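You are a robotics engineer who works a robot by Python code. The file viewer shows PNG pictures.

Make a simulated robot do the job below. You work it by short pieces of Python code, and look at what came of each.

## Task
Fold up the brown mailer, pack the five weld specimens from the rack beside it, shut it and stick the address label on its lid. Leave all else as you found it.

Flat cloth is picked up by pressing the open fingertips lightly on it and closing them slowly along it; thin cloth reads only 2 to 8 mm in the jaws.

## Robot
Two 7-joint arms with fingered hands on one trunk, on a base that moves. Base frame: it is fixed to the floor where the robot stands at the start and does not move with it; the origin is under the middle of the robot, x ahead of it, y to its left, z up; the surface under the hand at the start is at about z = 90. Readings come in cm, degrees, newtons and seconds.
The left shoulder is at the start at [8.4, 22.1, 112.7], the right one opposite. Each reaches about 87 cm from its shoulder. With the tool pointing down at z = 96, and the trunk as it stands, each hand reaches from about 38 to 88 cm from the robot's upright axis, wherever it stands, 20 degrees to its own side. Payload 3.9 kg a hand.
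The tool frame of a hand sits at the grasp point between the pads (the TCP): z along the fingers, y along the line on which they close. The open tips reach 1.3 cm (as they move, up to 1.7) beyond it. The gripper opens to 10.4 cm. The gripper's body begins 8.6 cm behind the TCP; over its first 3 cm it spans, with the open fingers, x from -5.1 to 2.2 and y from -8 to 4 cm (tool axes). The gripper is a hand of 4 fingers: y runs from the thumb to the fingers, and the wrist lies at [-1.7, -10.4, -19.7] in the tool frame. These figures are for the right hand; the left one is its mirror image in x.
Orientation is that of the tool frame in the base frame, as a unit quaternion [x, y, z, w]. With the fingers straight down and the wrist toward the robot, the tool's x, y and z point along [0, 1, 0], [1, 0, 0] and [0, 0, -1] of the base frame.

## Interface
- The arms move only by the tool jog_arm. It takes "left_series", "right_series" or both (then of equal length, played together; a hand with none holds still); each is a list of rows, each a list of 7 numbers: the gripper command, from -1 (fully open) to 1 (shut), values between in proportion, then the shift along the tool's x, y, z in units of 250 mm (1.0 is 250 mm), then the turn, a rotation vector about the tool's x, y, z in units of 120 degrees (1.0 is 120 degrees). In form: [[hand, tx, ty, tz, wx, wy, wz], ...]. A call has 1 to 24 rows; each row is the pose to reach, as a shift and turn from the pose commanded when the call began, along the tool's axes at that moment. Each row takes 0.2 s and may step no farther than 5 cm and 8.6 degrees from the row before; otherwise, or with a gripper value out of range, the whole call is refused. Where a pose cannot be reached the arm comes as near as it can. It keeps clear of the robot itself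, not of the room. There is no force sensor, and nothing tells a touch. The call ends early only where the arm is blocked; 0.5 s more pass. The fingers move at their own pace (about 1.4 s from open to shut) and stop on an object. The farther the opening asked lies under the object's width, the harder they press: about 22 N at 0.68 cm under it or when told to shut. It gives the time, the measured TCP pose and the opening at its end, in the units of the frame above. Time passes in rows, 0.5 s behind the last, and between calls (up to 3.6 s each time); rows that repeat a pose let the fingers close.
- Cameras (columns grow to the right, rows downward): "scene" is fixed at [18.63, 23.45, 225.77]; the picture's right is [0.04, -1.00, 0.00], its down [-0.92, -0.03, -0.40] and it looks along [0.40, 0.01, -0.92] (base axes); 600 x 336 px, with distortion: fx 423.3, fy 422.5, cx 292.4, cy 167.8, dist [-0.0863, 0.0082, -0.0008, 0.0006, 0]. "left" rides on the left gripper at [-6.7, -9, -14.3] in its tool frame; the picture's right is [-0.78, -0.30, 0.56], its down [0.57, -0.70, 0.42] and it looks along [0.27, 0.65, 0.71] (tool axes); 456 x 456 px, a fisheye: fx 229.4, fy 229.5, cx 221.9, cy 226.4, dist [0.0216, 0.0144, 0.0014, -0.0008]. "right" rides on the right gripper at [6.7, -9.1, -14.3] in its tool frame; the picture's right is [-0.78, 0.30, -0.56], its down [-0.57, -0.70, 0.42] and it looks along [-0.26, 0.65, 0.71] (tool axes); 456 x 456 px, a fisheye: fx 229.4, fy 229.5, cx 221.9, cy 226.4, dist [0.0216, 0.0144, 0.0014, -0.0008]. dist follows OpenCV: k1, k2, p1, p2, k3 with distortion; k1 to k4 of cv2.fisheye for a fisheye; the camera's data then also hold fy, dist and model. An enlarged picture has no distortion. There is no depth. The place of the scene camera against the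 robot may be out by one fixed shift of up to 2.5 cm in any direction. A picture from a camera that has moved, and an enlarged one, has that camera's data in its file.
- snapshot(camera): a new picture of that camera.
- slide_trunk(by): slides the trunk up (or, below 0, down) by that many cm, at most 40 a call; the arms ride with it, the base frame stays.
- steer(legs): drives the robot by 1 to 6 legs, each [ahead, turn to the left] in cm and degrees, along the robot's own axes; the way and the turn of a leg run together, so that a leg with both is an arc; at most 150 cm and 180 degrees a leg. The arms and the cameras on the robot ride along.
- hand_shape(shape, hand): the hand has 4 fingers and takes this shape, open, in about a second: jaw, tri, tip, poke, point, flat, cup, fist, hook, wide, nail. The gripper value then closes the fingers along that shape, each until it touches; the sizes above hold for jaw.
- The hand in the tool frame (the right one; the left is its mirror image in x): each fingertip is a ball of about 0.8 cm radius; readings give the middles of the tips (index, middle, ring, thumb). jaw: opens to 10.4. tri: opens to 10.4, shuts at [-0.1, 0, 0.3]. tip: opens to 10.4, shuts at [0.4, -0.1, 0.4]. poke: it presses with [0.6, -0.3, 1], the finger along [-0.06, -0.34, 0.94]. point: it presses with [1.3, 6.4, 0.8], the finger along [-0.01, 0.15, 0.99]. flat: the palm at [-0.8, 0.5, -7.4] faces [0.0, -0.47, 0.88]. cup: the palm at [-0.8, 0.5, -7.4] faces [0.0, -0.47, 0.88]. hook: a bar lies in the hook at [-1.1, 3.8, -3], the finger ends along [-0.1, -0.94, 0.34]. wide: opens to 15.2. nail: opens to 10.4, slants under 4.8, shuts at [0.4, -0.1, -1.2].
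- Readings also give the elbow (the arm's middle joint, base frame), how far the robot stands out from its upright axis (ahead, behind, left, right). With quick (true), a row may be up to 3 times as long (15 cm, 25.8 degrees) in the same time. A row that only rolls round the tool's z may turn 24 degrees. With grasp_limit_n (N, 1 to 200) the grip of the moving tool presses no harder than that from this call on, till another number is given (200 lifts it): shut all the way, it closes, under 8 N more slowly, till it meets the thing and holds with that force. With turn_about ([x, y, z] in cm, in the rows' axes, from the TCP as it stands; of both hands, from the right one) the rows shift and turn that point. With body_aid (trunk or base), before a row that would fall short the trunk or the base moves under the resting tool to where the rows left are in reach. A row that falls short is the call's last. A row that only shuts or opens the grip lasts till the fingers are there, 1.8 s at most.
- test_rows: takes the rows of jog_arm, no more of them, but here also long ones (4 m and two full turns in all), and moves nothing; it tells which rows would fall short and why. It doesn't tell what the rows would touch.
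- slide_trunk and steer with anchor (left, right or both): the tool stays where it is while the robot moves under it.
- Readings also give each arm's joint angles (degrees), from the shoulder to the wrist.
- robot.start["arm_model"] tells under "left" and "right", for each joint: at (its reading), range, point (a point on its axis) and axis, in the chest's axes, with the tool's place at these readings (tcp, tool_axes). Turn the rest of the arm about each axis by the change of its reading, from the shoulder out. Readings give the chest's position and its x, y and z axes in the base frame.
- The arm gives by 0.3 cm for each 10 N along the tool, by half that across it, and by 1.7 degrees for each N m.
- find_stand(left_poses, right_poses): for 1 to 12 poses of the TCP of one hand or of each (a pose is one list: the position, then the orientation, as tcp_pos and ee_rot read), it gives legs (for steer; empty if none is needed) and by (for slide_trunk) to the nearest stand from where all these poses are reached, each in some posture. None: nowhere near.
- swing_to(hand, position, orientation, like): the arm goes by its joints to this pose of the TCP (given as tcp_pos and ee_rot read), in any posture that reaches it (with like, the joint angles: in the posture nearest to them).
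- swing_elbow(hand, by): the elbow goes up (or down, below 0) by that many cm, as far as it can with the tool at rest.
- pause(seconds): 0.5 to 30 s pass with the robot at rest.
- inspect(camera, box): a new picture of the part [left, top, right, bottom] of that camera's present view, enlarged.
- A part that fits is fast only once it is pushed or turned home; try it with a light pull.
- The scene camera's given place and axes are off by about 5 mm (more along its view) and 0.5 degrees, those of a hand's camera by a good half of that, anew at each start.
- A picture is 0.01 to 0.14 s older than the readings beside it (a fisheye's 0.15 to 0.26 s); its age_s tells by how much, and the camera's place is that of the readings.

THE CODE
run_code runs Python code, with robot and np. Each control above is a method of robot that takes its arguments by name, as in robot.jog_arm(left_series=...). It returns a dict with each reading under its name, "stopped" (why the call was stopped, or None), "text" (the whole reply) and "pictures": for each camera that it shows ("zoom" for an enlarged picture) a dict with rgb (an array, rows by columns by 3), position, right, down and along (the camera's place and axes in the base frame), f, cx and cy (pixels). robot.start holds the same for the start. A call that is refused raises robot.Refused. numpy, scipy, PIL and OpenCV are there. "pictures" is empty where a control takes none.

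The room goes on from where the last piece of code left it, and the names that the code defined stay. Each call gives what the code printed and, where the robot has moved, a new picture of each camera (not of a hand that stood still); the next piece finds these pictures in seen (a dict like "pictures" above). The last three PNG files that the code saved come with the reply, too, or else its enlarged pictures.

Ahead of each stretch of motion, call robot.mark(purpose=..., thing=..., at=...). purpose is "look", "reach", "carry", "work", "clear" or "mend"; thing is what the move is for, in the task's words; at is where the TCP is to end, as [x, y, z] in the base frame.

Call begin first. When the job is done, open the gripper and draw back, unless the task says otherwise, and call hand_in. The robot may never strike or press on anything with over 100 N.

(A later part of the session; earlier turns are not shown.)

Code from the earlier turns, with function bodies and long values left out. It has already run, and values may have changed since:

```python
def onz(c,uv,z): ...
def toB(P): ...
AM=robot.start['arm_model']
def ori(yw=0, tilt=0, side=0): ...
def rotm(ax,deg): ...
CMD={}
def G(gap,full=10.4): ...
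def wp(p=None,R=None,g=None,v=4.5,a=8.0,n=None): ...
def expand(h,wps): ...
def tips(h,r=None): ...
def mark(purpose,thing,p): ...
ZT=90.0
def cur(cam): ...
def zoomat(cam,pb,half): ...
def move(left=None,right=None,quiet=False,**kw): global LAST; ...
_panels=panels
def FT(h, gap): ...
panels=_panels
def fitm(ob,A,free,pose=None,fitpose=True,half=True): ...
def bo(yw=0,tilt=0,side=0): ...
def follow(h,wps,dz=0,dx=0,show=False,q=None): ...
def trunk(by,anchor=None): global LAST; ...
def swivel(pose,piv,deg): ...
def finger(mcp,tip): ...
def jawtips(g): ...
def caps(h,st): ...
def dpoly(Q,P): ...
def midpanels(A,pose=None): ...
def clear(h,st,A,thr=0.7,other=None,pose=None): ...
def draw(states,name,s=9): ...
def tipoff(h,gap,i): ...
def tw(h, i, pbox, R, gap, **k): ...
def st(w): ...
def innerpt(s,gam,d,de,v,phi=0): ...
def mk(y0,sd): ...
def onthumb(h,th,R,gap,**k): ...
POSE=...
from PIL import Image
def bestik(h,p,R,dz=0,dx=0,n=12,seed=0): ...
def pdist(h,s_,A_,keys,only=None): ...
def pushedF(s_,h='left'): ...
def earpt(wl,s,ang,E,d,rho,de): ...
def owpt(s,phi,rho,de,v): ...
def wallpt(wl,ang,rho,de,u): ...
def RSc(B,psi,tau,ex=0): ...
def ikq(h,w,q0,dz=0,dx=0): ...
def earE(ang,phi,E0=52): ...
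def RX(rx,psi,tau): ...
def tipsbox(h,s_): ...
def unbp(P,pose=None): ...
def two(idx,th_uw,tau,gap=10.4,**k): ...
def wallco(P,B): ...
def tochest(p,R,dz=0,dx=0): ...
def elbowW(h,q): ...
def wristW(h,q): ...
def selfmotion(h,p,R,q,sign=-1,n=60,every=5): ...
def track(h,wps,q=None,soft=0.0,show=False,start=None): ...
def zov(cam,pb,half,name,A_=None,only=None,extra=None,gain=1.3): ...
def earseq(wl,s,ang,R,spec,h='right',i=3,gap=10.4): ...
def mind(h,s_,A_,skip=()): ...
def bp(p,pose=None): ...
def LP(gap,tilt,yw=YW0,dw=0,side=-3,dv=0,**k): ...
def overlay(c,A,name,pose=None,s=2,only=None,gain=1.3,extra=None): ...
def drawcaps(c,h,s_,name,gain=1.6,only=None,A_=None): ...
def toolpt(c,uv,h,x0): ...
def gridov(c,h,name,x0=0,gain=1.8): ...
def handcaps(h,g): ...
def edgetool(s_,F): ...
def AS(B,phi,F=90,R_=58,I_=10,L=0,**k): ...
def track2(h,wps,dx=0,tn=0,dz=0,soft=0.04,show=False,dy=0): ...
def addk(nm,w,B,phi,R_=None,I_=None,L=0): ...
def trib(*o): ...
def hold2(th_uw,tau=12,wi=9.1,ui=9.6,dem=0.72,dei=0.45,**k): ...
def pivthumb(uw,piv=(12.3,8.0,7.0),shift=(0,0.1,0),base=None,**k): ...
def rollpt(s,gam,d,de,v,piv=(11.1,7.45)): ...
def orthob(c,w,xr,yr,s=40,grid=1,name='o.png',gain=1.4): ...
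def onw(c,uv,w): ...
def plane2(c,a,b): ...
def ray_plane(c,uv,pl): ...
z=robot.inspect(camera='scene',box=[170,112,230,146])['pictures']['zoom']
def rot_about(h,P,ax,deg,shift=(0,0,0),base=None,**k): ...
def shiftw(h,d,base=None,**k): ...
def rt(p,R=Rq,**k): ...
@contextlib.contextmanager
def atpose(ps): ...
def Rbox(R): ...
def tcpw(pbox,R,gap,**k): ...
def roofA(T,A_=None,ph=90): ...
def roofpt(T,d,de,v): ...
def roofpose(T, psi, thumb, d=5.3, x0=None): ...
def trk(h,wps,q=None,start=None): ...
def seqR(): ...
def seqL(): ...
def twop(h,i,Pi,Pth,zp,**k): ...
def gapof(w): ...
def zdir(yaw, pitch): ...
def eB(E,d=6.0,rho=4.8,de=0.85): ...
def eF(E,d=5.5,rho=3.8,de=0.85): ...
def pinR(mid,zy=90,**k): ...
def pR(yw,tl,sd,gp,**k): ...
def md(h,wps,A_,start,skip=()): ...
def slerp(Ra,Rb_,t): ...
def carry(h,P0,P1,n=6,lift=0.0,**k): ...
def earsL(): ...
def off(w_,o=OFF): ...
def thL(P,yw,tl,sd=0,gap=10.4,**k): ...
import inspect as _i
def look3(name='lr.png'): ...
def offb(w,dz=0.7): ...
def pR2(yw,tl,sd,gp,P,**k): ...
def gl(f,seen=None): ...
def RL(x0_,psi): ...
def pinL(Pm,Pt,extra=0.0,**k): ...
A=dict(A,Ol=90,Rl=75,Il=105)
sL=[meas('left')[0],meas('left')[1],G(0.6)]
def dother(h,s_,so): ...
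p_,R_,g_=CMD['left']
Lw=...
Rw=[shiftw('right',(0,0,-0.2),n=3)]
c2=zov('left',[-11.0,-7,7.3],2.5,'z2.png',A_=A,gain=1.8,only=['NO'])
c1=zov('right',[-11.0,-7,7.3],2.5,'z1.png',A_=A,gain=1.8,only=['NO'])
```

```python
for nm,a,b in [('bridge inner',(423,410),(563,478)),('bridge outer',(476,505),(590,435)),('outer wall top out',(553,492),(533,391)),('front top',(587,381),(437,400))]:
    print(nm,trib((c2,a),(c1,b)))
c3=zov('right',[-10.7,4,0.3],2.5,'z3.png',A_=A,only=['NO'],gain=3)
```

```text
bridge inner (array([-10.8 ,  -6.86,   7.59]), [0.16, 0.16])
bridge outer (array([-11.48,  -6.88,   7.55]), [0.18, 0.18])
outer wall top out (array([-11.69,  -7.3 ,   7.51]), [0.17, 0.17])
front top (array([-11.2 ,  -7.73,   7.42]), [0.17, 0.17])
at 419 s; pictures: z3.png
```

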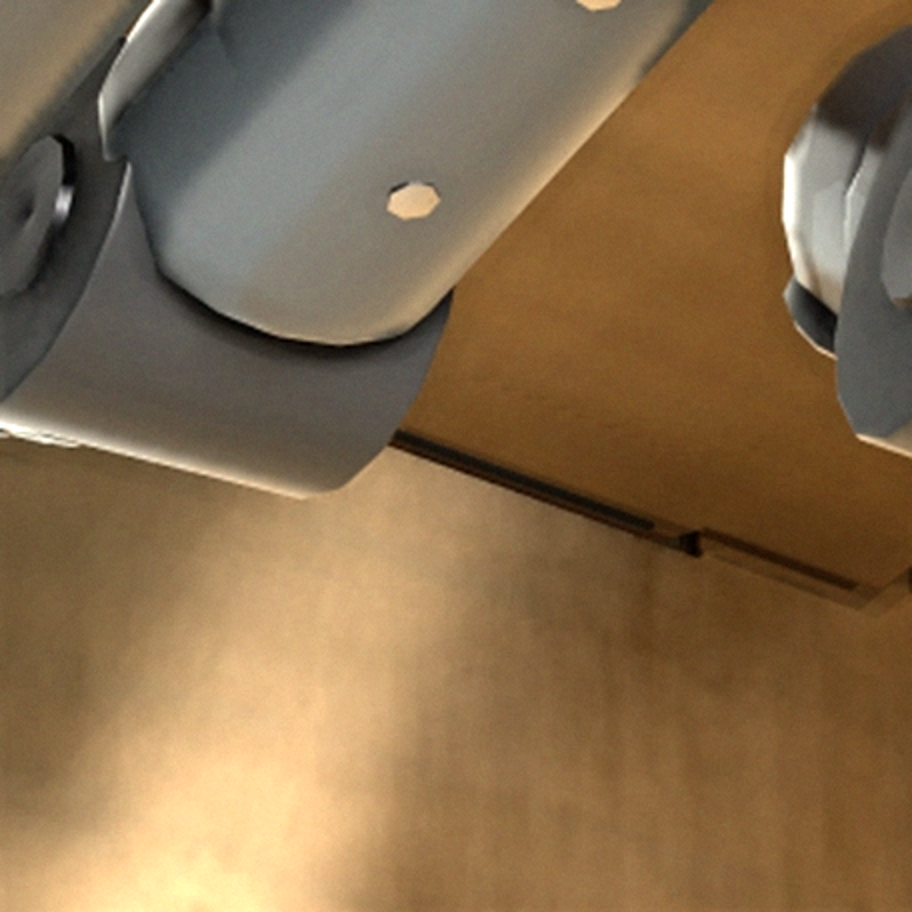

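```python
A=dict(A,Ol=90,Rl=90,Il=90)
POSE[:]=list(bp([0.3,0.12,0])[:2])+[POSE[2]]
print(np.round(POSE,2))
P0=panels(dict(A,B=90,L=0,Dl=0,Dr=0))
for k in('L','T','Dl','Dr'): print(k,np.round(P0[k],2).tolist())
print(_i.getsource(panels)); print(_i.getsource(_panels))
print(toB([96,-13.5,96]))
z=robot.inspect(camera='scene',box=[75,90,245,215])
Image.fromarray(z['pictures']['zoom']['rgb']).resize((1400,int(1400*z['pictures']['zoom']['rgb'].shape[0]/z['pictures']['zoom']['rgb'].shape[1])),Image.LANCZOS).save('sheet.png')
```

```text
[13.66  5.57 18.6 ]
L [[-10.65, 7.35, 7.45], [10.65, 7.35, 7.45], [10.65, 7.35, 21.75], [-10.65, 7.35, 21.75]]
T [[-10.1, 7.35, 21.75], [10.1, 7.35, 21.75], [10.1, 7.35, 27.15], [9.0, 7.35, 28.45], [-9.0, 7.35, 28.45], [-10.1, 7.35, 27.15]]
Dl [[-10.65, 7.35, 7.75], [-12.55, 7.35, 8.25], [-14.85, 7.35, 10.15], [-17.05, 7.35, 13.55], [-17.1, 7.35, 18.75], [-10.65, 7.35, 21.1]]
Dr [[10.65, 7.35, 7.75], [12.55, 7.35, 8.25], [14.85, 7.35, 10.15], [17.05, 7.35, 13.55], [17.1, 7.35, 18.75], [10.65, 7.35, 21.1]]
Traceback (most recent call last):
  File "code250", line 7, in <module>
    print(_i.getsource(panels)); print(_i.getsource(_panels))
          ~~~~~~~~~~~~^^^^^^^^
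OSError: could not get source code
at 419 s; pictures: none, as the robot has not moved
```

```python
def insp(cam,box,name,wd=1400):
    z=robot.inspect(camera=cam,box=box); im=z['pictures']['zoom']['rgb']
    Image.fromarray(im).resize((wd,int(wd*im.shape[0]/im.shape[1])),Image.LANCZOS).save(name); return z['pictures']['zoom']
insp('scene',[78,92,244,210],'sheet.png')
insp('scene',[150,188,250,302],'rack.png',1000)
insp('scene',[365,88,430,145],'disp.png',1000)
print(toB([96,-13.5,96]))
```

```text
[41.09 37.13 96.  ]
at 419 s; pictures: sheet.png, rack.png, disp.png
```

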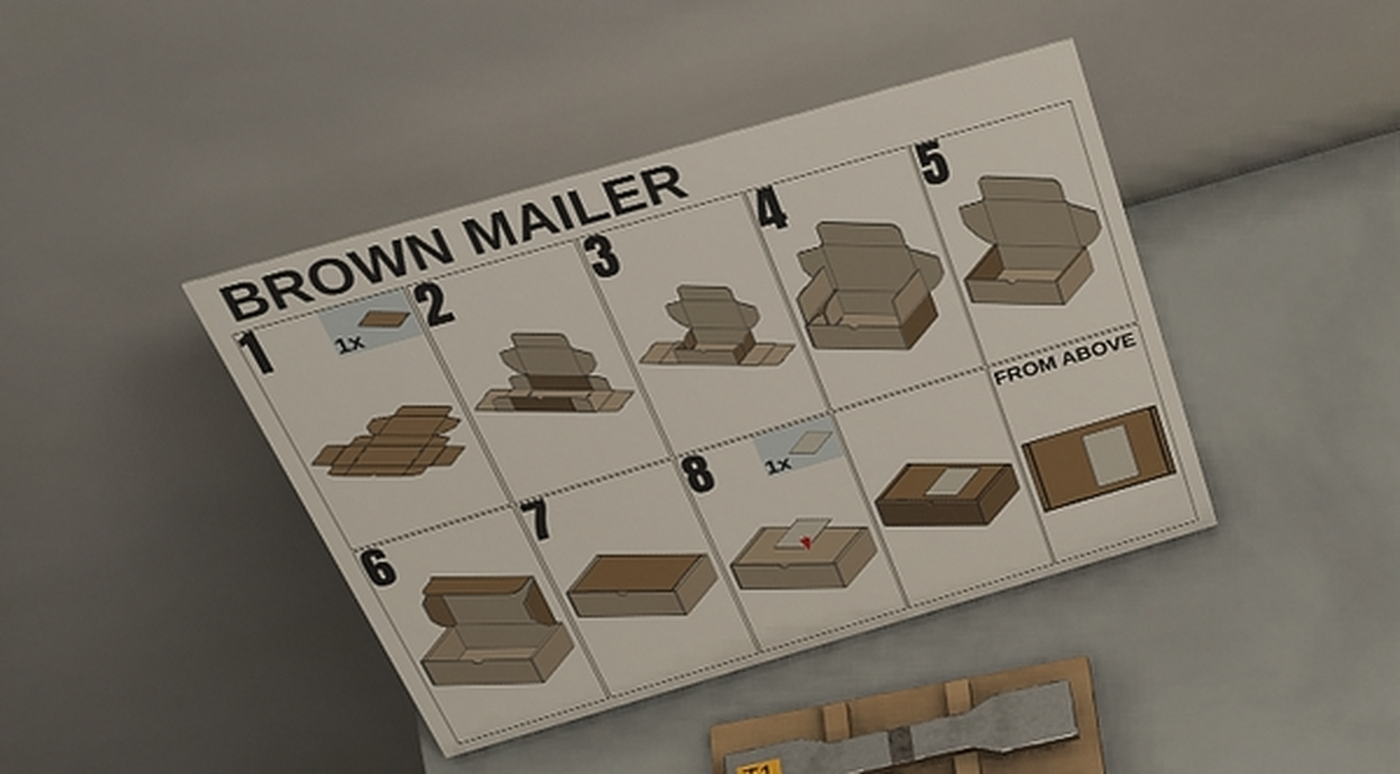

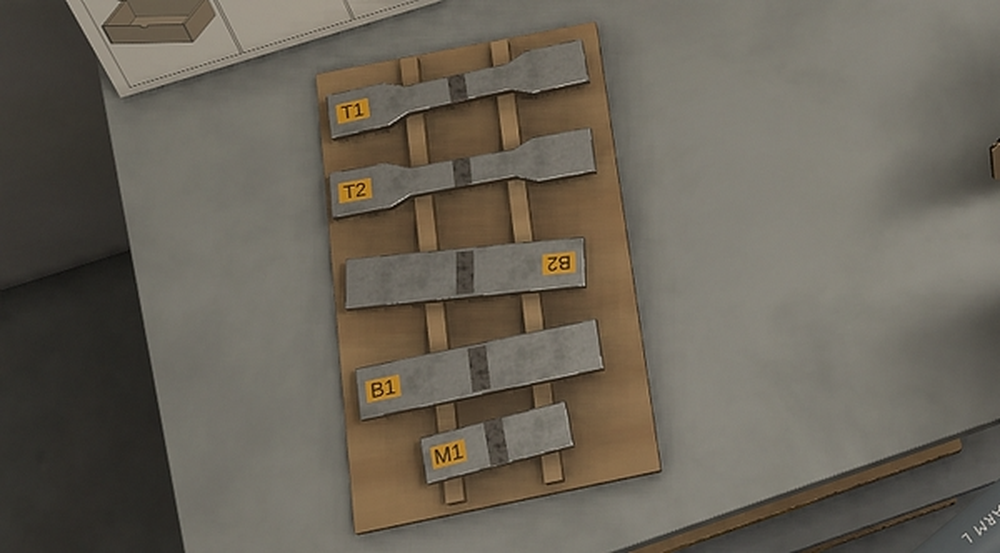

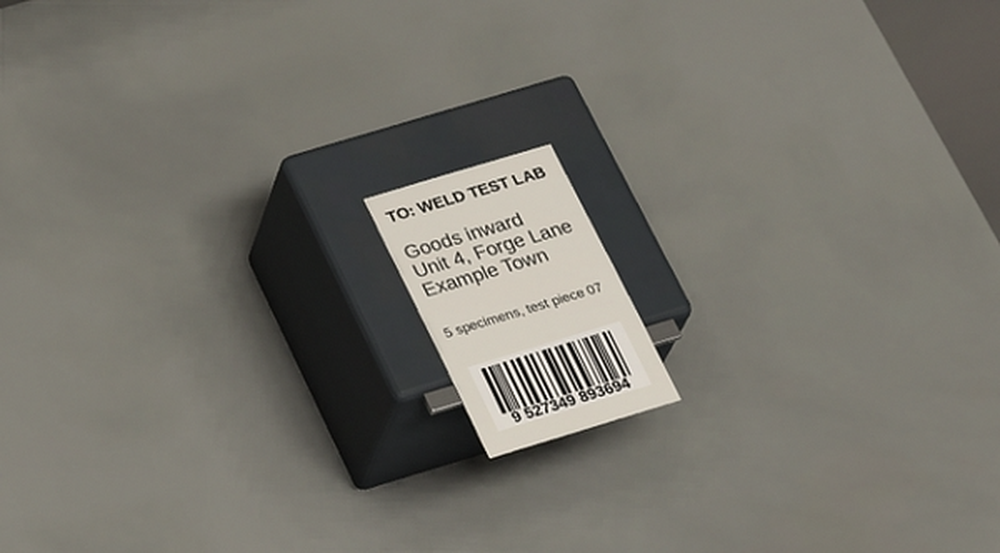

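```python
def hs(h,th,pit,yaw=None):
    s=1 if h=='left' else -1; t=np.radians(th); p=np.radians(pit)
    z=np.array([s*np.sin(t)*np.cos(p),np.cos(t)*np.cos(p),-np.sin(p)]); y=np.array([-s*np.cos(t),np.sin(t),0]); x=np.cross(y,z)
    return rotm([0,0,1],POSE[2] if yaw is None else yaw)@np.c_[x,y,z]
P_old=list(POSE); P_new=[0.0,11.5,3.0]
pr,Rr_,gr=CMD['right']
Rpark=hs('right',70,40,yaw=5)
Rw=[shiftw('right',(0.8,-0.4,3.0),n=2),wp(pr+[6,-1,11],slerp(Rr_,Rpark,0.15),G(4),n=3),wp([20,4,22],slerp(Rr_,Rpark,0.6),G(6)),wp([27,10,20],Rpark,G(6))]
pl,Rl_,gl_=CMD['left']
Lw=[wp(pl+[0,0,0.1],Rl_,1.0,n=1),wp(pl+[0,0,0.1],Rl_,1.0,n=4)]+carry('left',P_old,P_new,n=9,lift=0.3)
sR=expand('right',Rw); sLs=expand('left',Lw); print(len(sR),len(sLs))
for i,s_ in enumerate(sR):
    j=min(i,len(sLs)-1); t=max(0,j-4)/9
    ps_=[P_old[0]+(P_new[0]-P_old[0])*t**0.8,P_old[1]+(P_new[1]-P_old[1])*t,P_old[2]+(P_new[2]-P_old[2])*t]
    with atpose(ps_): print(i,np.round(s_[0],1),dother('right',s_,sLs[j]),mind('right',s_,A))
print(track2('right',Rw,show=False)); print(track2('left',Lw))
```

```text
18 14
0 [4.  4.8 8.9] (1.02, 'thI/palm') (0.89, 'midT/Il')
1 [ 4.5  4.7 10.4] (0.81, 'thT/palm') (1.43, 'ringP/Dl')
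2 [ 6.2  4.4 13.1] (1.36, 'idxT/palm') (2.03, 'ringP/L')
3 [ 7.9  4.1 15.7] (3.53, 'idxM/flange') (2.64, 'ringP/L')
4 [ 9.6  3.8 18.4] (5.09, 'idxT/flange') (3.28, 'ringP/T')
5 [11.1  3.9 18.9] (8.21, 'idxT/flange') (4.84, 'ringP/T')
6 [12.6  3.9 19.4] (9, '') (6.07, 'ringP/T')
7 [14.   3.9 19.9] (9, '') (7.12, 'ringP/T')
8 [15.5  3.9 20.5] (9, '') (8.02, 'ringP/T')
9 [17.  4. 21.] (9, '') (9, None)
10 [18.5  4.  21.5] (9, '') (9, None)
11 [20.  4. 22.] (9, '') (9, None)
12 [21.2  5.  21.7] (9, '') (9, None)
13 [22.3  6.  21.3] (9, '') (9, None)
14 [23.5  7.  21. ] (9, '') (9, None)
15 [24.7  8.  20.7] (9, '') (9, None)
16 [25.8  9.  20.3] (9, '') (9, None)
17 [27. 10. 20.] (9, '') (9, None)
[49, 49, 49, 50, 47, 44, 43, 42, 40, 39, 35, 30, 25, 23, 21, 19, 17, 14, 10]
[34, 34, 34, 34, 34, 34, 38, 41, 42, 43, 44, 44, 44, 44, 43]
at 419 s; pictures: none, as the robot has not moved
```

```python
for h in('left','right'): print(h,[ [round(x) for x in j['range']] for j in AM[h]['joints']] if 'joints' in AM[h] else AM[h].keys())
print(track2('right',Rw,show=True))
```

```text
left dict_keys(['at', 'range', 'point', 'axis', 'slides', 'tcp', 'tool_axes'])
right dict_keys(['at', 'range', 'point', 'axis', 'slides', 'tcp', 'tool_axes'])
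[ 14  61 -29  89 -54  66  88] 0.0
[ 13  63 -28  91 -53  66  89] 0.0
[  9  66 -23  94 -49  65  93] 0.0
[  5  70 -18  97 -45  64  97] 0.0
[ -1  74 -13 100 -40  62 100] 0.0
[ -7  75  -8 101 -37  60 103] 0.0
[-13  76  -4 102 -35  57 106] 0.0
[-19  77   1 104 -32  54 110] 0.0
[-25  77   6 105 -31  52 114] 0.0
[-31  76  11 106 -29  49 118] 0.0
[-36  76  15 107 -29  47 123] 0.0
[-41  75  20 108 -28  44 128] 0.0
[-43  76  20 108 -27  40 132] 0.0
[-45  77  21 107 -26  36 137] 0.0
[-47  78  22 107 -25  32 142] 0.0
[-49  80  22 107 -23  28 147] 0.0
[-52  83  24 107 -21  23 152] 0.0
[-56  86  25 107 -18  19 158] 0.0
[49, 49, 49, 50, 47, 44, 43, 42, 40, 39, 35, 30, 25, 23, 21, 19, 17, 14, 10]
at 419 s; pictures: none, as the robot has not moved
```

```python
print(np.array(AM['right']['range']).round().tolist(), np.array(AM['left']['range']).round().tolist())
def flappt(s,al,D,sL,d,Bang=86.5):
    Hv=7.35+7.35*np.cos(np.radians(Bang)); Hw=7.45; a=np.radians(al); Dd=np.radians(D)
    es=np.array([0,-np.cos(a),np.sin(a)]); ed=np.array([0,-np.sin(a),-np.cos(a)])
    return np.array([s*(10.65+d*np.cos(Dd)),Hv,Hw])+sL*es+d*np.sin(Dd)*ed
with atpose([0,11.5,10]):
  for pit in(10,30,50):
    for nm,al,D,th in(('start',93,0,75),('mid',85,92,28),('end',48,92,28)):
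      for h,s in(('left',-1),('right',1)):
        p=bp(flappt(s,al,D,10.2,4.2)); print(pit,nm,h,bestik(h,p,hs(h,th,pit),n=10))
```

```text
[[-66.0, 170.0], [-23.0, 147.0], [-147.0, 147.0], [2.0, 144.0], [-164.0, 164.0], [-115.0, 115.0], [-172.0, 172.0]] [[-66.0, 170.0], [-23.0, 147.0], [-147.0, 147.0], [2.0, 144.0], [-164.0, 164.0], [-115.0, 115.0], [-172.0, 172.0]]
10 start left ([(30, [9, 7, -20, 106, 33, -31, 63])], [(50, [25, 39, -36, 91, -114, 8, -116])])
10 start right ([(41, [16, 73, -43, 87, 19, 29, 131])], [(49, [46, 85, -83, 95, 58, 35, 106])])
10 mid left ([(27, [9, 4, -43, 113, 123, 67, -39])], [(27, [9, 4, -43, 113, 123, 67, -39])])
10 mid right ([(24, [-16, 1, -7, 118, -30, -24, 113])], [(26, [-16, 3, -8, 118, -32, -24, 116])])
10 end left ([(30, [2, 8, -50, 114, 115, 68, -31])], [(30, [2, 8, -50, 114, 115, 68, -31])])
10 end right ([(17, [-28, -6, -7, 118, -31, -11, 109])], [(26, [39, 82, -96, 118, -48, -73, -139])])
30 start left ([(33, [16, 10, -24, 109, 17, -51, 71])], [(36, [33, 45, -52, 108, 10, -34, 119])])
30 start right ([(40, [32, 87, -61, 96, 18, 16, 132])], [(43, [34, 87, -63, 97, 21, 16, 129])])
30 mid left ([(18, [12, -5, -48, 98, -54, -77, 133])], [(25, [105, 24, -121, 115, 34, -90, -144])])
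30 mid right ([(18, [-8, 26, -15, 126, -20, -56, 116])], [(18, [-8, 30, -17, 126, -19, -57, 120])])
30 end left ([(18, [-2, -5, -51, 99, -64, -71, 138])], [(22, [1, -1, -43, 118, 128, 75, -60])])
30 end right ([(18, [-22, 17, -15, 126, -28, -45, 114])], [(18, [-21, 21, -16, 126, -29, -46, 119])])
50 start left ([(37, [26, 14, -29, 107, 11, -70, 73])], [(37, [26, 14, -29, 107, 11, -70, 73])])
50 start right ([(30, [84, 92, -117, 102, 14, 5, 136])], [(30, [85, 92, -117, 102, 15, 5, 135])])
50 mid left ([(14, [24, -9, -45, 95, -39, -97, 117])], [(33, [108, 25, -104, 94, -121, 82, -5])])
50 mid right ([(15, [9, 53, -27, 129, 3, -82, 124])], [(21, [4, 0, -7, 123, -23, -79, 78])])
50 end left ([(14, [10, -9, -51, 98, -48, -93, 120])], [(31, [107, 19, -108, 98, -122, 84, 6])])
50 end right ([(13, [-7, 43, -24, 131, -11, -76, 118])], [(16, [-11, 5, -13, 128, -24, -71, 86])])
at 419 s; pictures: none, as the robot has not moved
```

```python
def lidpath(h,pit,th0=75,th1=38,sL=10.2,d=4.2,al1=48):
    s=-1 if h=='left' else 1; out=[]
    for t in np.linspace(0,1,7): out.append(wp(bp(flappt(s,93-8*t,92*t,sL,d)),hs(h,th0+(th1-th0)*t,pit),1.0))
    for t in np.linspace(0,1,5)[1:]: out.append(wp(bp(flappt(s,85+(al1-85)*t,92,sL,d)),hs(h,th1,pit),1.0))
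    return out
P_new=[-2.0,19,13.0]
Lw=[wp(pl+[0,0,0.1],Rl_,1.0,n=1),wp(pl+[0,0,0.1],Rl_,1.0,n=4)]+carry('left',P_old,P_new,n=10,lift=0.3)
print(track2('left',Lw))
with atpose([-2,19,10]):
  for pit in(15,30):
    LP_=lidpath('right',pit)
    park=wp(LP_[0]['p']+[11,-5,5],hs('right',70,pit+5),G(6))
    Rw=[shiftw('right',(0.8,-0.4,3.0),n=2),wp(pr+[6,-1,11],slerp(Rr_,park['R'],0.15),G(4),n=3),park]
    print(pit,np.round(park['p']),track2('right',Rw+LP_,show=(pit==30)))
    for w in (lidpath('left',pit)[0],lidpath('left',pit)[6],lidpath('left',pit)[-1]): print(bestik('left',w['p'],w['R'],n=8))
```

```text
[34, 34, 34, 34, 34, 34, 38, 40, 42, 43, 44, 45, 45, 46, 46, 46]
15 [22. 25. 23.] [49, 49, 49, 49, 48, 47, 50, 51, 53, 55, 52, 47, 42, 37, 32, 26, 21, 15, 17, 19, 21, 24, 28, 32, 35, 37, 38, 36, 35, 35, 36]
([(31, [24, 8, -17, 90, 37, -33, 60])], [(56, [34, 33, -46, 87, 13, -12, 116])])
([(17, [12, -6, -34, 88, -59, -44, 142])], [(27, [90, 31, -120, 100, 1, -79, -143])])
([(15, [-1, -8, -35, 89, -73, -38, 150])], [(28, [80, 29, -119, 100, -6, -86, -143])])
[ 13  61 -29  89 -54  66  88] 0.0
[ 13  63 -28  91 -53  66  89] 0.0
[  9  66 -24  94 -49  66  93] 0.0
[  5  70 -19  97 -45  65  97] 0.0
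[  0  74 -13  99 -40  64 100] 0.0
[  0  74 -13  97 -38  62 104] 0.0
[  0  74 -13  94 -36  60 108] 0.0
[  1  74 -14  92 -34  57 113] 0.0
[  1  74 -14  91 -32  55 117] 0.0
[  2  75 -15  89 -30  52 122] 0.0
[  3  76 -16  88 -28  48 128] 0.0
[  4  77 -18  87 -26  45 133] 0.0
[  5  79 -20  86 -25  41 139] 0.0
[  8  81 -23  85 -23  38 145] 0.0
[ 11  83 -27  84 -21  34 151] 0.0
[ 16  86 -33  83 -19  31 158] 0.0
[ 22  88 -42  81 -18  28 166] 0.0
[ 30  82 -48  79 -19  26 165] 0.0
[ 35  76 -53  75 -18  25 163] 0.0
[ 40  69 -57  70 -16  25 160] 0.0
[ 35  74 -56  81 -13  14 160] 0.0
[ 31  77 -54  91  -9   2 159] 0.0
[ 25  78 -49  99  -6 -10 157] 0.0
[ 21  76 -46 105  -6 -21 156] 0.0
[ 18  73 -43 110  -6 -33 155] 0.0
[ 18  67 -42 113  -7 -44 154] 0.0
[ 13  66 -39 114 -10 -44 153] 0.0
[  8  64 -36 115 -13 -44 152] 0.0
[  4  61 -34 115 -16 -43 151] 0.0
[  1  58 -33 114 -19 -41 150] 0.0
30 [22. 25. 23.] [49, 49, 49, 49, 47, 45, 47, 50, 52, 53, 50, 44, 39, 33, 27, 21, 14, 6, 7, 9, 12, 12, 13, 15, 16, 17, 18, 19, 20, 21, 22]
([(33, [28, 10, -20, 92, 25, -46, 67])], [(52, [46, 43, -59, 92, 19, -25, 119])])
([(21, [21, -2, -39, 92, -39, -64, 126])], [(27, [24, 4, -43, 93, -35, -67, 131])])
([(21, [8, -2, -42, 94, -49, -59, 129])], [(25, [12, 2, -45, 95, -46, -62, 133])])
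at 419 s; pictures: none, as the robot has not moved
```

```python
Rpark=slerp(Rr_,hs('right',70,25,yaw=10),0.7)
Rw=[shiftw('right',(0.8,-0.2,3.0),n=2),wp(pr+[6,-1,11],slerp(Rr_,Rpark,0.2),G(4),n=3),wp([14,5,21],slerp(Rr_,Rpark,0.55),G(6),n=4),wp([22,16,22],Rpark,G(6),n=6)]
Lw=[wp(pl+[0,0,0.1],Rl_,1.0,n=1),wp(pl+[0,0,0.1],Rl_,1.0,n=4)]+carry('left',P_old,P_new,n=10,lift=0.3)
sR=expand('right',Rw); sLs=expand('left',Lw); print(len(sR),len(sLs))
for i,s_ in enumerate(sR):
    j=min(i,len(sLs)-1); t=max(0,j-4)/10
    ps_=[P_old[0]+(P_new[0]-P_old[0])*t**0.8,P_old[1]+(P_new[1]-P_old[1])*t,P_old[2]+(P_new[2]-P_old[2])*t]
    with atpose(ps_): print(i,np.round(s_[0],1),dother('right',s_,sLs[j]),mind('right',s_,A))
print(track2('right',Rw)); print(track2('left',Lw))
mark('carry','brown mailer: slide it fully onto the table, toward the rack',Lw[-1]['p'])
move(Lw,Rw,grasp_limit_n=10)
POSE[:]=P_new
c1=zov('scene',[0,0,3],20,'z1.png',A_=A,only=['NO'])
c3=zov('right',[-4,0,3],14,'z3.png',A_=A,only=['NO'],gain=1.6)
```

```text
15 15
0 [4.  4.9 8.9] (1.1, 'thI/palm') (0.89, 'midT/Il')
1 [ 4.4  4.9 10.4] (1.01, 'thT/palm') (1.24, 'ringM/Dl')
2 [ 6.1  4.6 13.1] (1.45, 'idxT/palm') (1.91, 'ringP/L')
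3 [ 7.9  4.2 15.7] (3.56, 'idxM/flange') (2.59, 'ringP/L')
4 [ 9.6  3.8 18.4] (5.08, 'idxT/flange') (3.3, 'ringP/T')
5 [10.7  4.1 19.1] (7.79, 'idxT/flange') (5.12, 'ringP/T')
6 [11.8  4.4 19.7] (9, '') (6.73, 'ringP/T')
7 [12.9  4.7 20.4] (9, '') (8.29, 'ringP/T')
8 [14.  5. 21.] (9, '') (9, None)
9 [15.3  6.8 21.2] (9, '') (9, None)
10 [16.7  8.7 21.3] (9, '') (9, None)
11 [18.  10.5 21.5] (9, '') (9, None)
12 [19.3 12.3 21.7] (9, '') (9, None)
13 [20.7 14.2 21.8] (9, '') (9, None)
14 [22. 16. 22.] (9, '') (9, None)
[49, 49, 48, 49, 48, 46, 46, 46, 46, 45, 48, 51, 51, 48, 44, 40]
[34, 34, 34, 34, 34, 34, 38, 40, 42, 43, 44, 45, 45, 46, 46, 46]
t 423.3
 left p[-12.28  12.02   2.44] err[ 0.09 -0.01  0.3 ] rot[ 0.25  0.39 -0.02] gap 0.73 q[48, 21, -50, 81, 65, -72, -34]
    tool tips [[-0.83, 1.19, 0.38], [1.16, 1.2, 0.36], [2.95, 0.98, 0.0], [0.08, -0.97, 0.21]]
    box tips [[-11.0, 11.47, 1.88], [-11.44, 13.41, 1.91], [-12.0, 15.11, 2.31], [-13.26, 11.88, 2.38]]
 right p[22.1  16.12 21.9 ] err[ 0.1   0.12 -0.1 ] rot[ 0.22  0.23 -0.03] gap 5.78 q[-1, 74, -12, 80, -21, 53, 134]
    tool tips [[1.0, 3.67, 0.37], [-1.11, 3.82, 0.41], [-3.23, 3.77, 0.04], [-0.03, -3.74, 0.29]]
    box tips [[20.35, 19.02, 23.67], [21.33, 20.04, 22.09], [22.69, 20.89, 20.67], [22.83, 12.73, 20.47]]
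at 423 s; pictures: scene, right, left, z1.png, z3.png
```

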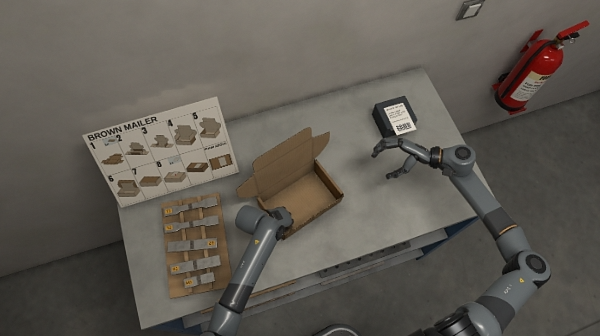

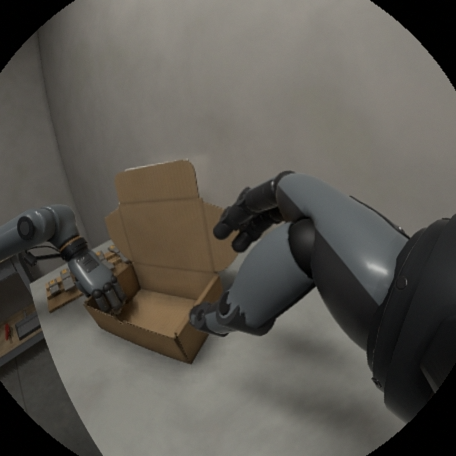

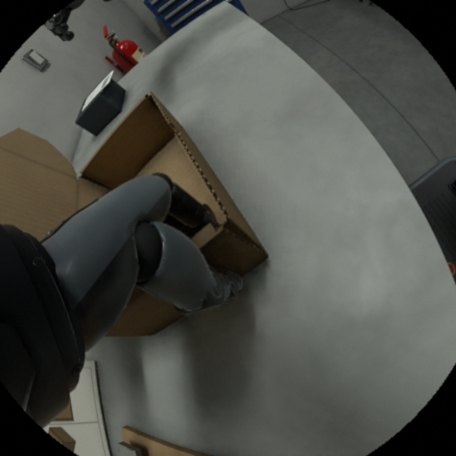

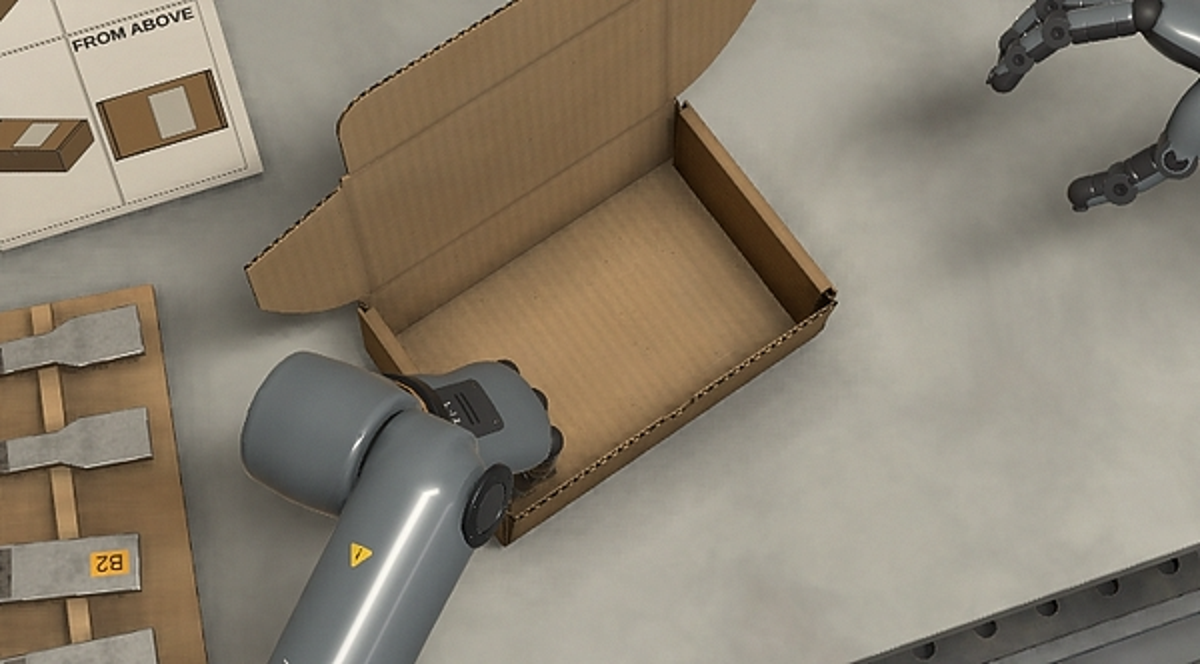

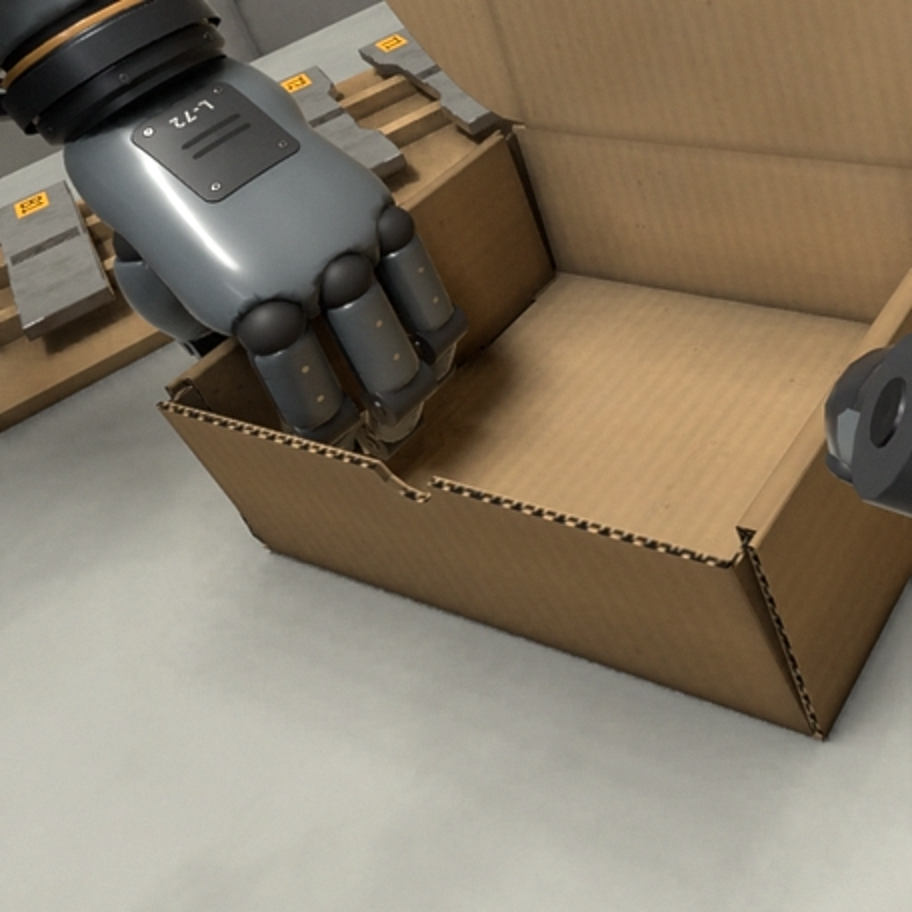

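```python
ob=[(c1,'F',6,(510,515)),(c1,'F',0,(505,545)),(c1,'B',3,(360,303)),(c1,'B',2,(684,100)),(c1,'F',2,(837,302)),(c1,'F',1,(823,329)),(c3,'F',1,(819,738)),(c3,'F',0,(268,550)),(c3,'F',6,(160,404)),(c3,'F',2,(731,565))]
ps,A2=fitm(ob,A,['F','B'],pose=list(POSE)); POSE[:]=ps; A.update(A2)
def zw(cam,pw,half,name,gain=1.3):
    z=zoomat(cam,np.array(pw,float),half); overlay(z,A,name,only=['NO'],gain=gain); return z
s1=zw('scene',[-39,25,2],9,'s1.png'); s2=zw('scene',[-40,10,2],10,'s2.png'); r1=zw('right',[-38,16,2],16,'r1.png',1.8)
```

```text
pose [-2.02 19.31 15.51] {'F': 86.2, 'B': 86.7} res [0.2  0.24 0.13 0.14 0.07 0.45 0.07 0.17 0.17 0.07]
at 423 s; pictures: s1.png, s2.png, r1.png
```

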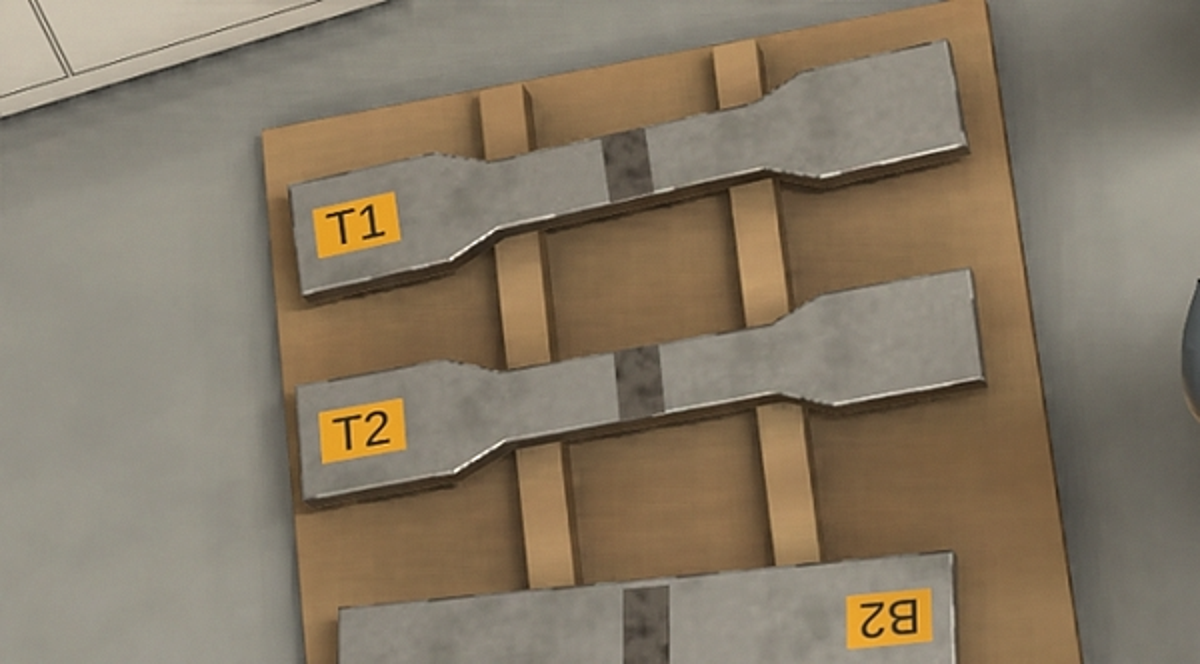

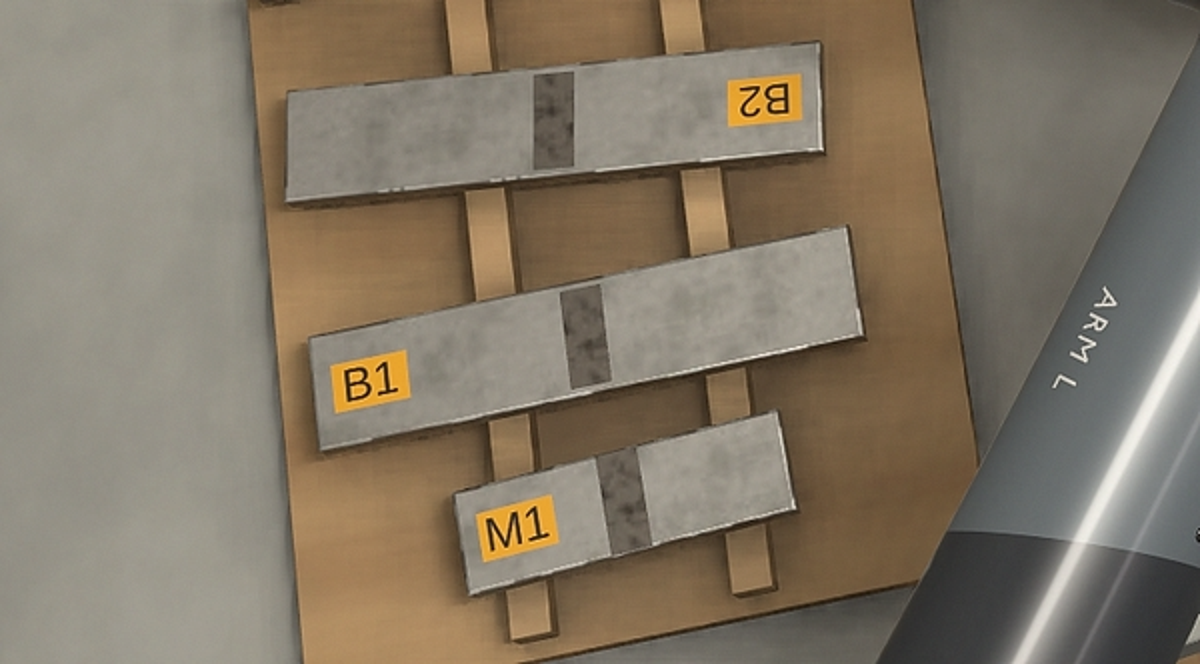

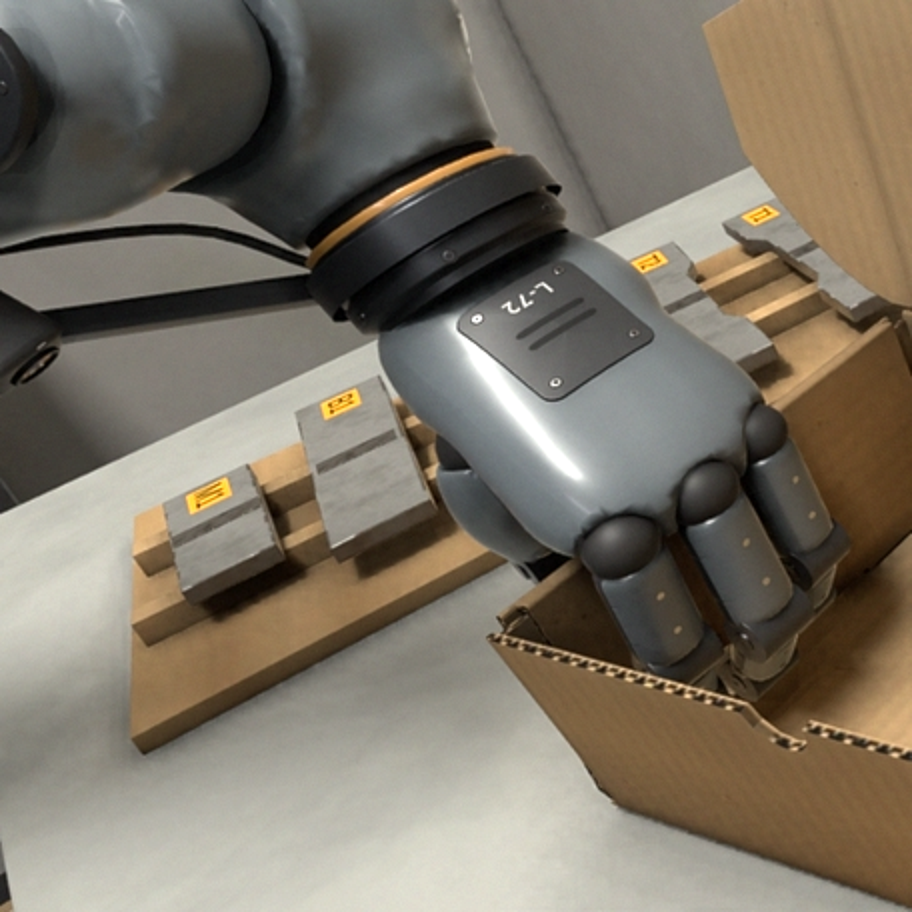

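```python
def triw(*o):
    p,res=trib(*o); return np.round(bp(p),2),res
print('M1 fr top',triw((s2,(796,509)),(r1,(185,590))))
print('M1 br top',triw((s2,(778,410)),(r1,(281,548))))
print('M1 fl top',triw((s2,(469,594)),(r1,(164,503))))
print('M1 bl top',triw((s2,(454,493)),(r1,(247,464))))
print('B1 fr top',triw((s2,(864,337)),(r1,(331,547))))
print('B1 br top',triw((s2,(848,226)),(r1,(432,499))))
print('B1 fl top',triw((s2,(320,449)),(r1,(295,412))))
print('T2 br top',triw((s1,(970,269)),(r1,(775,347))))
print('rail end top r',triw((s2,(773,589)),(r1,(135,624))))
r2=zw('right',[-35,6,2],4,'r2.png',2.0)
```

```text
M1 fr top (array([-35.91,   2.97,   2.71]), [0.08, 0.08])
M1 br top (array([-35.73,   5.92,   2.45]), [0.06, 0.06])
M1 fl top (array([-45.42,   3.68,   2.7 ]), [0.06, 0.06])
M1 bl top (array([-45.18,   6.58,   2.71]), [0.04, 0.04])
B1 fr top (array([-32.76,   7.1 ,   2.76]), [0.07, 0.07])
B1 br top (array([-32.37,  10.44,   2.66]), [0.08, 0.08])
B1 fl top (array([-48.6 ,   9.05,   2.69]), [0.02, 0.02])
T2 br top (array([-29.35,  23.44,   2.45]), [0.02, 0.02])
rail end top r (array([-37.23,   1.21,   1.87]), [0.14, 0.14])
at 423 s; pictures: r2.png
```

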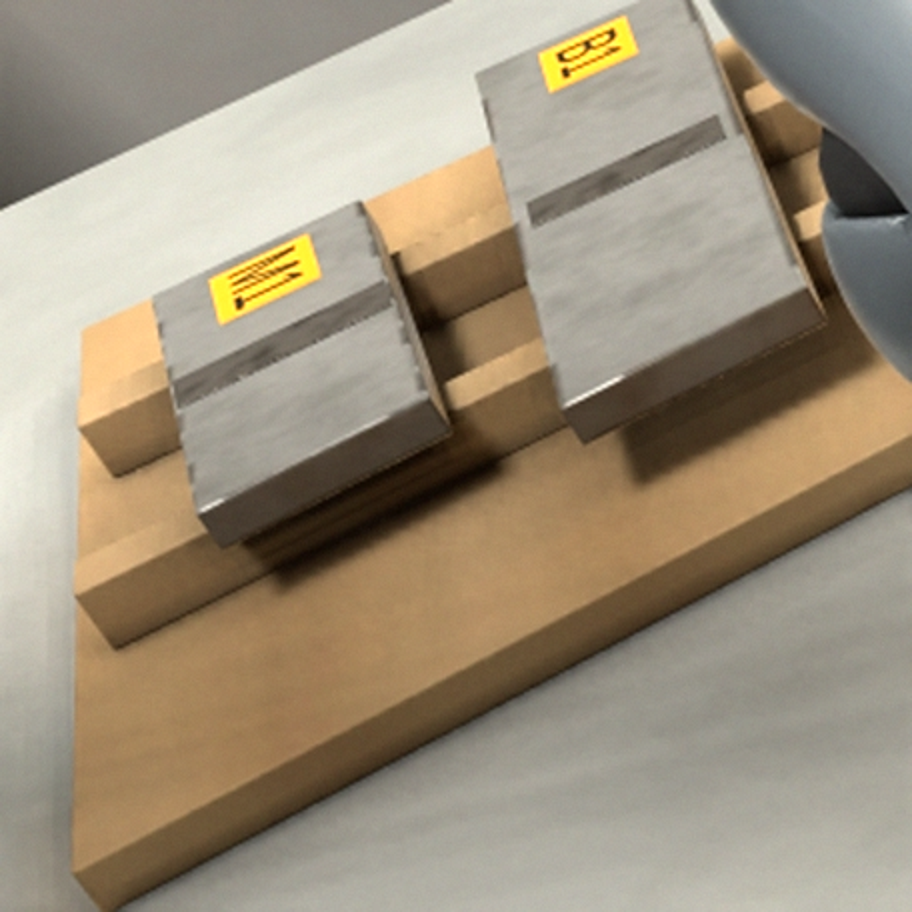

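```python
def onwk(c,uv,w): return bp(onw(c,uv,w))
SP={}
for nm,c,pts in [('T1',s1,[(303,294),(966,148),(946,40),(290,185)]),('T2',s1,[(305,499),(983,378),(970,269),(297,385)]),('B2',s2,[(286,202),(823,151),(821,41),(288,92)]),('B1',s2,[(320,449),(864,337),(848,226),(309,337)]),('M1',s2,[(469,594),(796,509),(778,410),(454,493)])]:
    P=np.array([onwk(c,p,2.6) for p in pts]); ax=(P[1]-P[0]+P[2]-P[3])/2; ay=(P[3]-P[0]+P[2]-P[1])/2
    SP[nm]=dict(c=P.mean(0),yaw=np.degrees(np.arctan2(ax[1],ax[0])),L=np.linalg.norm(ax),W=np.linalg.norm(ay))
    print(nm,np.round(P.mean(0),2),round(SP[nm]['yaw'],1),round(SP[nm]['L'],2),round(SP[nm]['W'],2))
print('waist',np.linalg.norm(onwk(s1,(627,197),2.6)-onwk(s1,(622,134),2.6)))
print('rails',[np.round(onwk(s2,p,1.95),2) for p in [(512,641),(552,635),(732,595),(772,589)]],[np.round(onwk(s1,p,1.95),2) for p in [(478,91),(521,84),(713,46),(756,39)]])
for v,gp in [(1.5,2.8),(2.3,2.8),(3,2.8),(-2.2,4.2),(-2.8,4.2),(-3.4,4.2)]:
  for tl in (0,4):
    w=tcpw((0,v,1.5),bo(0,tl),gp); print(v,gp,tl,clear('left',st(w),A,0.6))
```

```text
T1 [-37.34  29.16   2.6 ] -5.5 17.9 3.16
T2 [-38.43  23.16   2.6 ] -8.4 17.92 3.11
B2 [-39.87  16.27   2.6 ] -13.3 15.97 3.35
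B1 [-40.49   9.71   2.6 ] -7.1 15.97 3.32
M1 [-40.56   4.73   2.6 ] -4.4 9.53 2.93
waist 1.8048268888546422
rails [array([-44.69,   2.08,   1.95]), array([-43.55,   1.87,   1.95]), array([-38.36,   1.28,   1.95]), array([-37.23,   1.07,   1.95])] [array([-40.8 ,  32.83,   1.95]), array([-39.65,  32.65,   1.95]), array([-34.42,  32.03,   1.95]), array([-33.26,  31.85,   1.95])]
1.5 2.8 0 midT/base:0.1 idxT/base:0.1 thT/base:0.2 midT/table:0.3 idxT/table:0.3 thT/table:0.4 ringT/base:0.5
1.5 2.8 4 thT/base:0.0 midT/base:0.2 thT/table:0.2 idxT/base:0.2 midT/table:0.4 idxT/table:0.4
2.3 2.8 0 ringP/B:-0.2 midP/B:-0.2 ringM/B:-0.1 midM/B:-0.1 midT/base:0.1 idxT/base:0.1 idxP/B:0.2 thT/base:0.2 idxM/B:0.2
2.3 2.8 4 thT/base:0.0 ringP/B:0.1 midP/B:0.1 ringM/B:0.2 midM/B:0.2 midT/base:0.2 thT/table:0.2 idxT/base:0.2 idxP/B:0.4
3 2.8 0 ringP/B:-0.9 midP/B:-0.9 ringM/B:-0.8 midM/B:-0.8 idxP/B:-0.5 idxM/B:-0.5 midT/base:0.1 idxT/base:0.1 thT/base:0.2
3 2.8 4 ringP/B:-0.6 midP/B:-0.6 ringM/B:-0.5 midM/B:-0.5 idxP/B:-0.3 idxM/B:-0.2 thT/base:0.0 midT/base:0.2 thT/table:0.2
-2.2 4.2 0 midT/base:0.1 idxT/base:0.1 thT/base:0.2 midT/table:0.3 idxT/table:0.3 thT/table:0.4 ringT/base:0.5 thK/F:0.6
-2.2 4.2 4 thT/base:0.0 thT/table:0.2 thK/F:0.2 midT/base:0.3 idxT/base:0.3 thP/F:0.4 midT/table:0.5 idxT/table:0.5 thM/F:0.5
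-2.8 4.2 0 thK/F:-0.0 midT/base:0.1 thI/F:0.1 idxT/base:0.1 thM/F:0.2 thT/base:0.2 thT/F:0.2 midT/table:0.3 idxT/table:0.3
-2.8 4.2 4 thK/F:-0.4 thP/F:-0.1 thM/F:-0.1 thI/F:-0.0 thT/base:0.0 thT/F:0.1 thT/table:0.2 midT/base:0.3 idxT/base:0.3
-3.4 4.2 0 thK/F:-0.6 thI/F:-0.5 thM/F:-0.4 thT/F:-0.4 thP/F:-0.2 midT/base:0.1 idxT/base:0.1 thT/base:0.2 midT/table:0.3
-3.4 4.2 4 thK/F:-1.0 thM/F:-0.7 thP/F:-0.7 thI/F:-0.6 thT/F:-0.5 thT/base:0.0 thT/table:0.2 midT/base:0.3 idxT/base:0.3
at 423 s; pictures: none, as the robot has not moved
```

```python
c=cur('scene')
print('sign edge',[np.round(toB(onz(c,uv,ZT+0.2))-[0,0,ZT],1) for uv in [(121.5,207),(238,171)]])
pl,Rl_,gl_=CMD['left']
def grab(nm,dz=0,gap=None,**k):
    s=SP[nm]; R=ori(s['yaw'],0,0)
    return wp(np.array([s['c'][0],s['c'][1],2.85+dz])-R@np.array([0.5,0,0]),R,None if gap is None else G(gap),**k)
Lw=[wp(pl,Rl_,G(3.0),n=2),wp(pl+[0,0,4.5],Rl_,G(3.4),n=2),wp(pl+[-0.5,0,9.0],slerp(Rl_,grab('T1')['R'],0.05),G(3.4),n=2),wp([-24,13,13],slerp(Rl_,grab('T1')['R'],0.45),G(3.4),n=4),wp([-34,22,11],slerp(Rl_,grab('T1')['R'],0.85),G(3.4),n=4),grab('T1',4.5,3.4,n=3)]
for s_ in expand('left',Lw): print(np.round(s_[0],1),mind('left',s_,A))
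print(track2('left',Lw+[grab('T1',0,3.4),grab('T1',10),wp([-22,12,14],bo(-8)),tcpw((0,0,11),bo(0),2),tcpw((0,0,1.5),bo(0),2)],show=True))
```

```text
sign edge [array([-60.2,  37.4,   0.2]), array([-18.6,  37.4,   0.2])]
[-12.4  12.    2.1] (-0.21, 'idxT/Il')
[-12.4  12.    2.1] (0.37, 'midT/base')
[-12.4  12.    4.4] (0.63, 'idxT/Il')
[-12.4  12.    6.6] (0.73, 'idxT/Il')
[-12.6  12.    8.9] (0.63, 'idxT/Il')
[-12.9  12.   11.1] (2.14, 'midT/Rl')
[-15.7  12.3  11.6] (2.46, 'idxT/Ol')
[-18.4  12.5  12.1] (4.04, 'idxT/Rl')
[-21.2  12.8  12.5] (3.63, 'ringP/Dl')
[-24.  13.  13.] (3.38, 'ringP/Dl')
[-26.5  15.2  12.5] (3.54, 'midP/Dl')
[-29.   17.5  12. ] (4.22, 'idxP/Dl')
[-31.5  19.8  11.5] (6.88, 'idxP/Dl')
[-34.  22.  11.] (9, None)
[-34.9  24.4   9.8] (8.52, 'idxT/table')
[-35.9  26.7   8.6] (7.32, 'midT/table')
[-36.8  29.1   7.4] (6.11, 'midT/table')
[ 49  21 -51  81  66 -71 -34] 0.0
[ 49  21 -51  81  66 -71 -34] 0.0
[ 50  22 -50  83  67 -73 -32] 0.0
[ 51  23 -49  85  68 -75 -31] 0.0
[ 52  25 -48  88  68 -76 -27] 0.0
[ 53  26 -46  91  69 -78 -24] 0.0
[ 50  30 -45  95  66 -77 -19] 0.0
[ 47  34 -43  98  64 -76 -13] 0.0
[ 45  37 -41 101  62 -75  -8] 0.0
[ 42  40 -39 103  59 -74  -2] 0.0
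[ 42  40 -38  99  57 -71   1] 0.0
[ 43  39 -37  94  54 -69   5] 0.0
[ 44  38 -37  89  51 -67   8] 0.0
[ 45  37 -37  83  48 -65  12] 0.0
[ 48  34 -38  75  46 -62  13] 0.0
[ 51  31 -39  65  45 -58  13] 0.0
[ 56  27 -40  54  45 -54  13] 0.0
[ 55  23 -42  46  46 -48  10] 0.0
[ 55  26 -40  52  45 -52  12] 0.0
[ 56  28 -39  56  45 -56  14] 0.0
[ 58  30 -38  59  46 -60  14] 0.0
[ 52  32 -38  73  41 -65  24] 0.0
[ 48  33 -39  83  36 -69  32] 0.0
[ 44  34 -39  92  31 -74  39] 0.0
[ 41  33 -41  99  27 -79  46] 0.0
[ 39  33 -42 106  24 -84  51] 0.0
[ 38  32 -45 111  20 -89  57] 0.0
[ 42  26 -49 105  17 -90  61] 0.0
[ 46  20 -52  97  16 -90  65] 0.0
[ 51  13 -55  89  15 -89  69] 0.0
[ 55   6 -57  79  15 -87  72] 0.0
[ 61  -1 -59  66  16 -85  75] 0.0
[ 59  -2 -61  63  15 -81  77] 0.0
[ 58  -3 -64  59  14 -77  78] 0.0
[ 57  -4 -66  54  14 -72  80] 0.0
[44, 44, 44, 42, 40, 39, 37, 38, 39, 40, 41, 44, 46, 48, 50, 53, 54, 50, 44, 49, 51, 53, 50, 46, 41, 36, 31, 26, 25, 25, 26, 28, 22, 21, 20, 19]
at 423 s; pictures: none, as the robot has not moved
```

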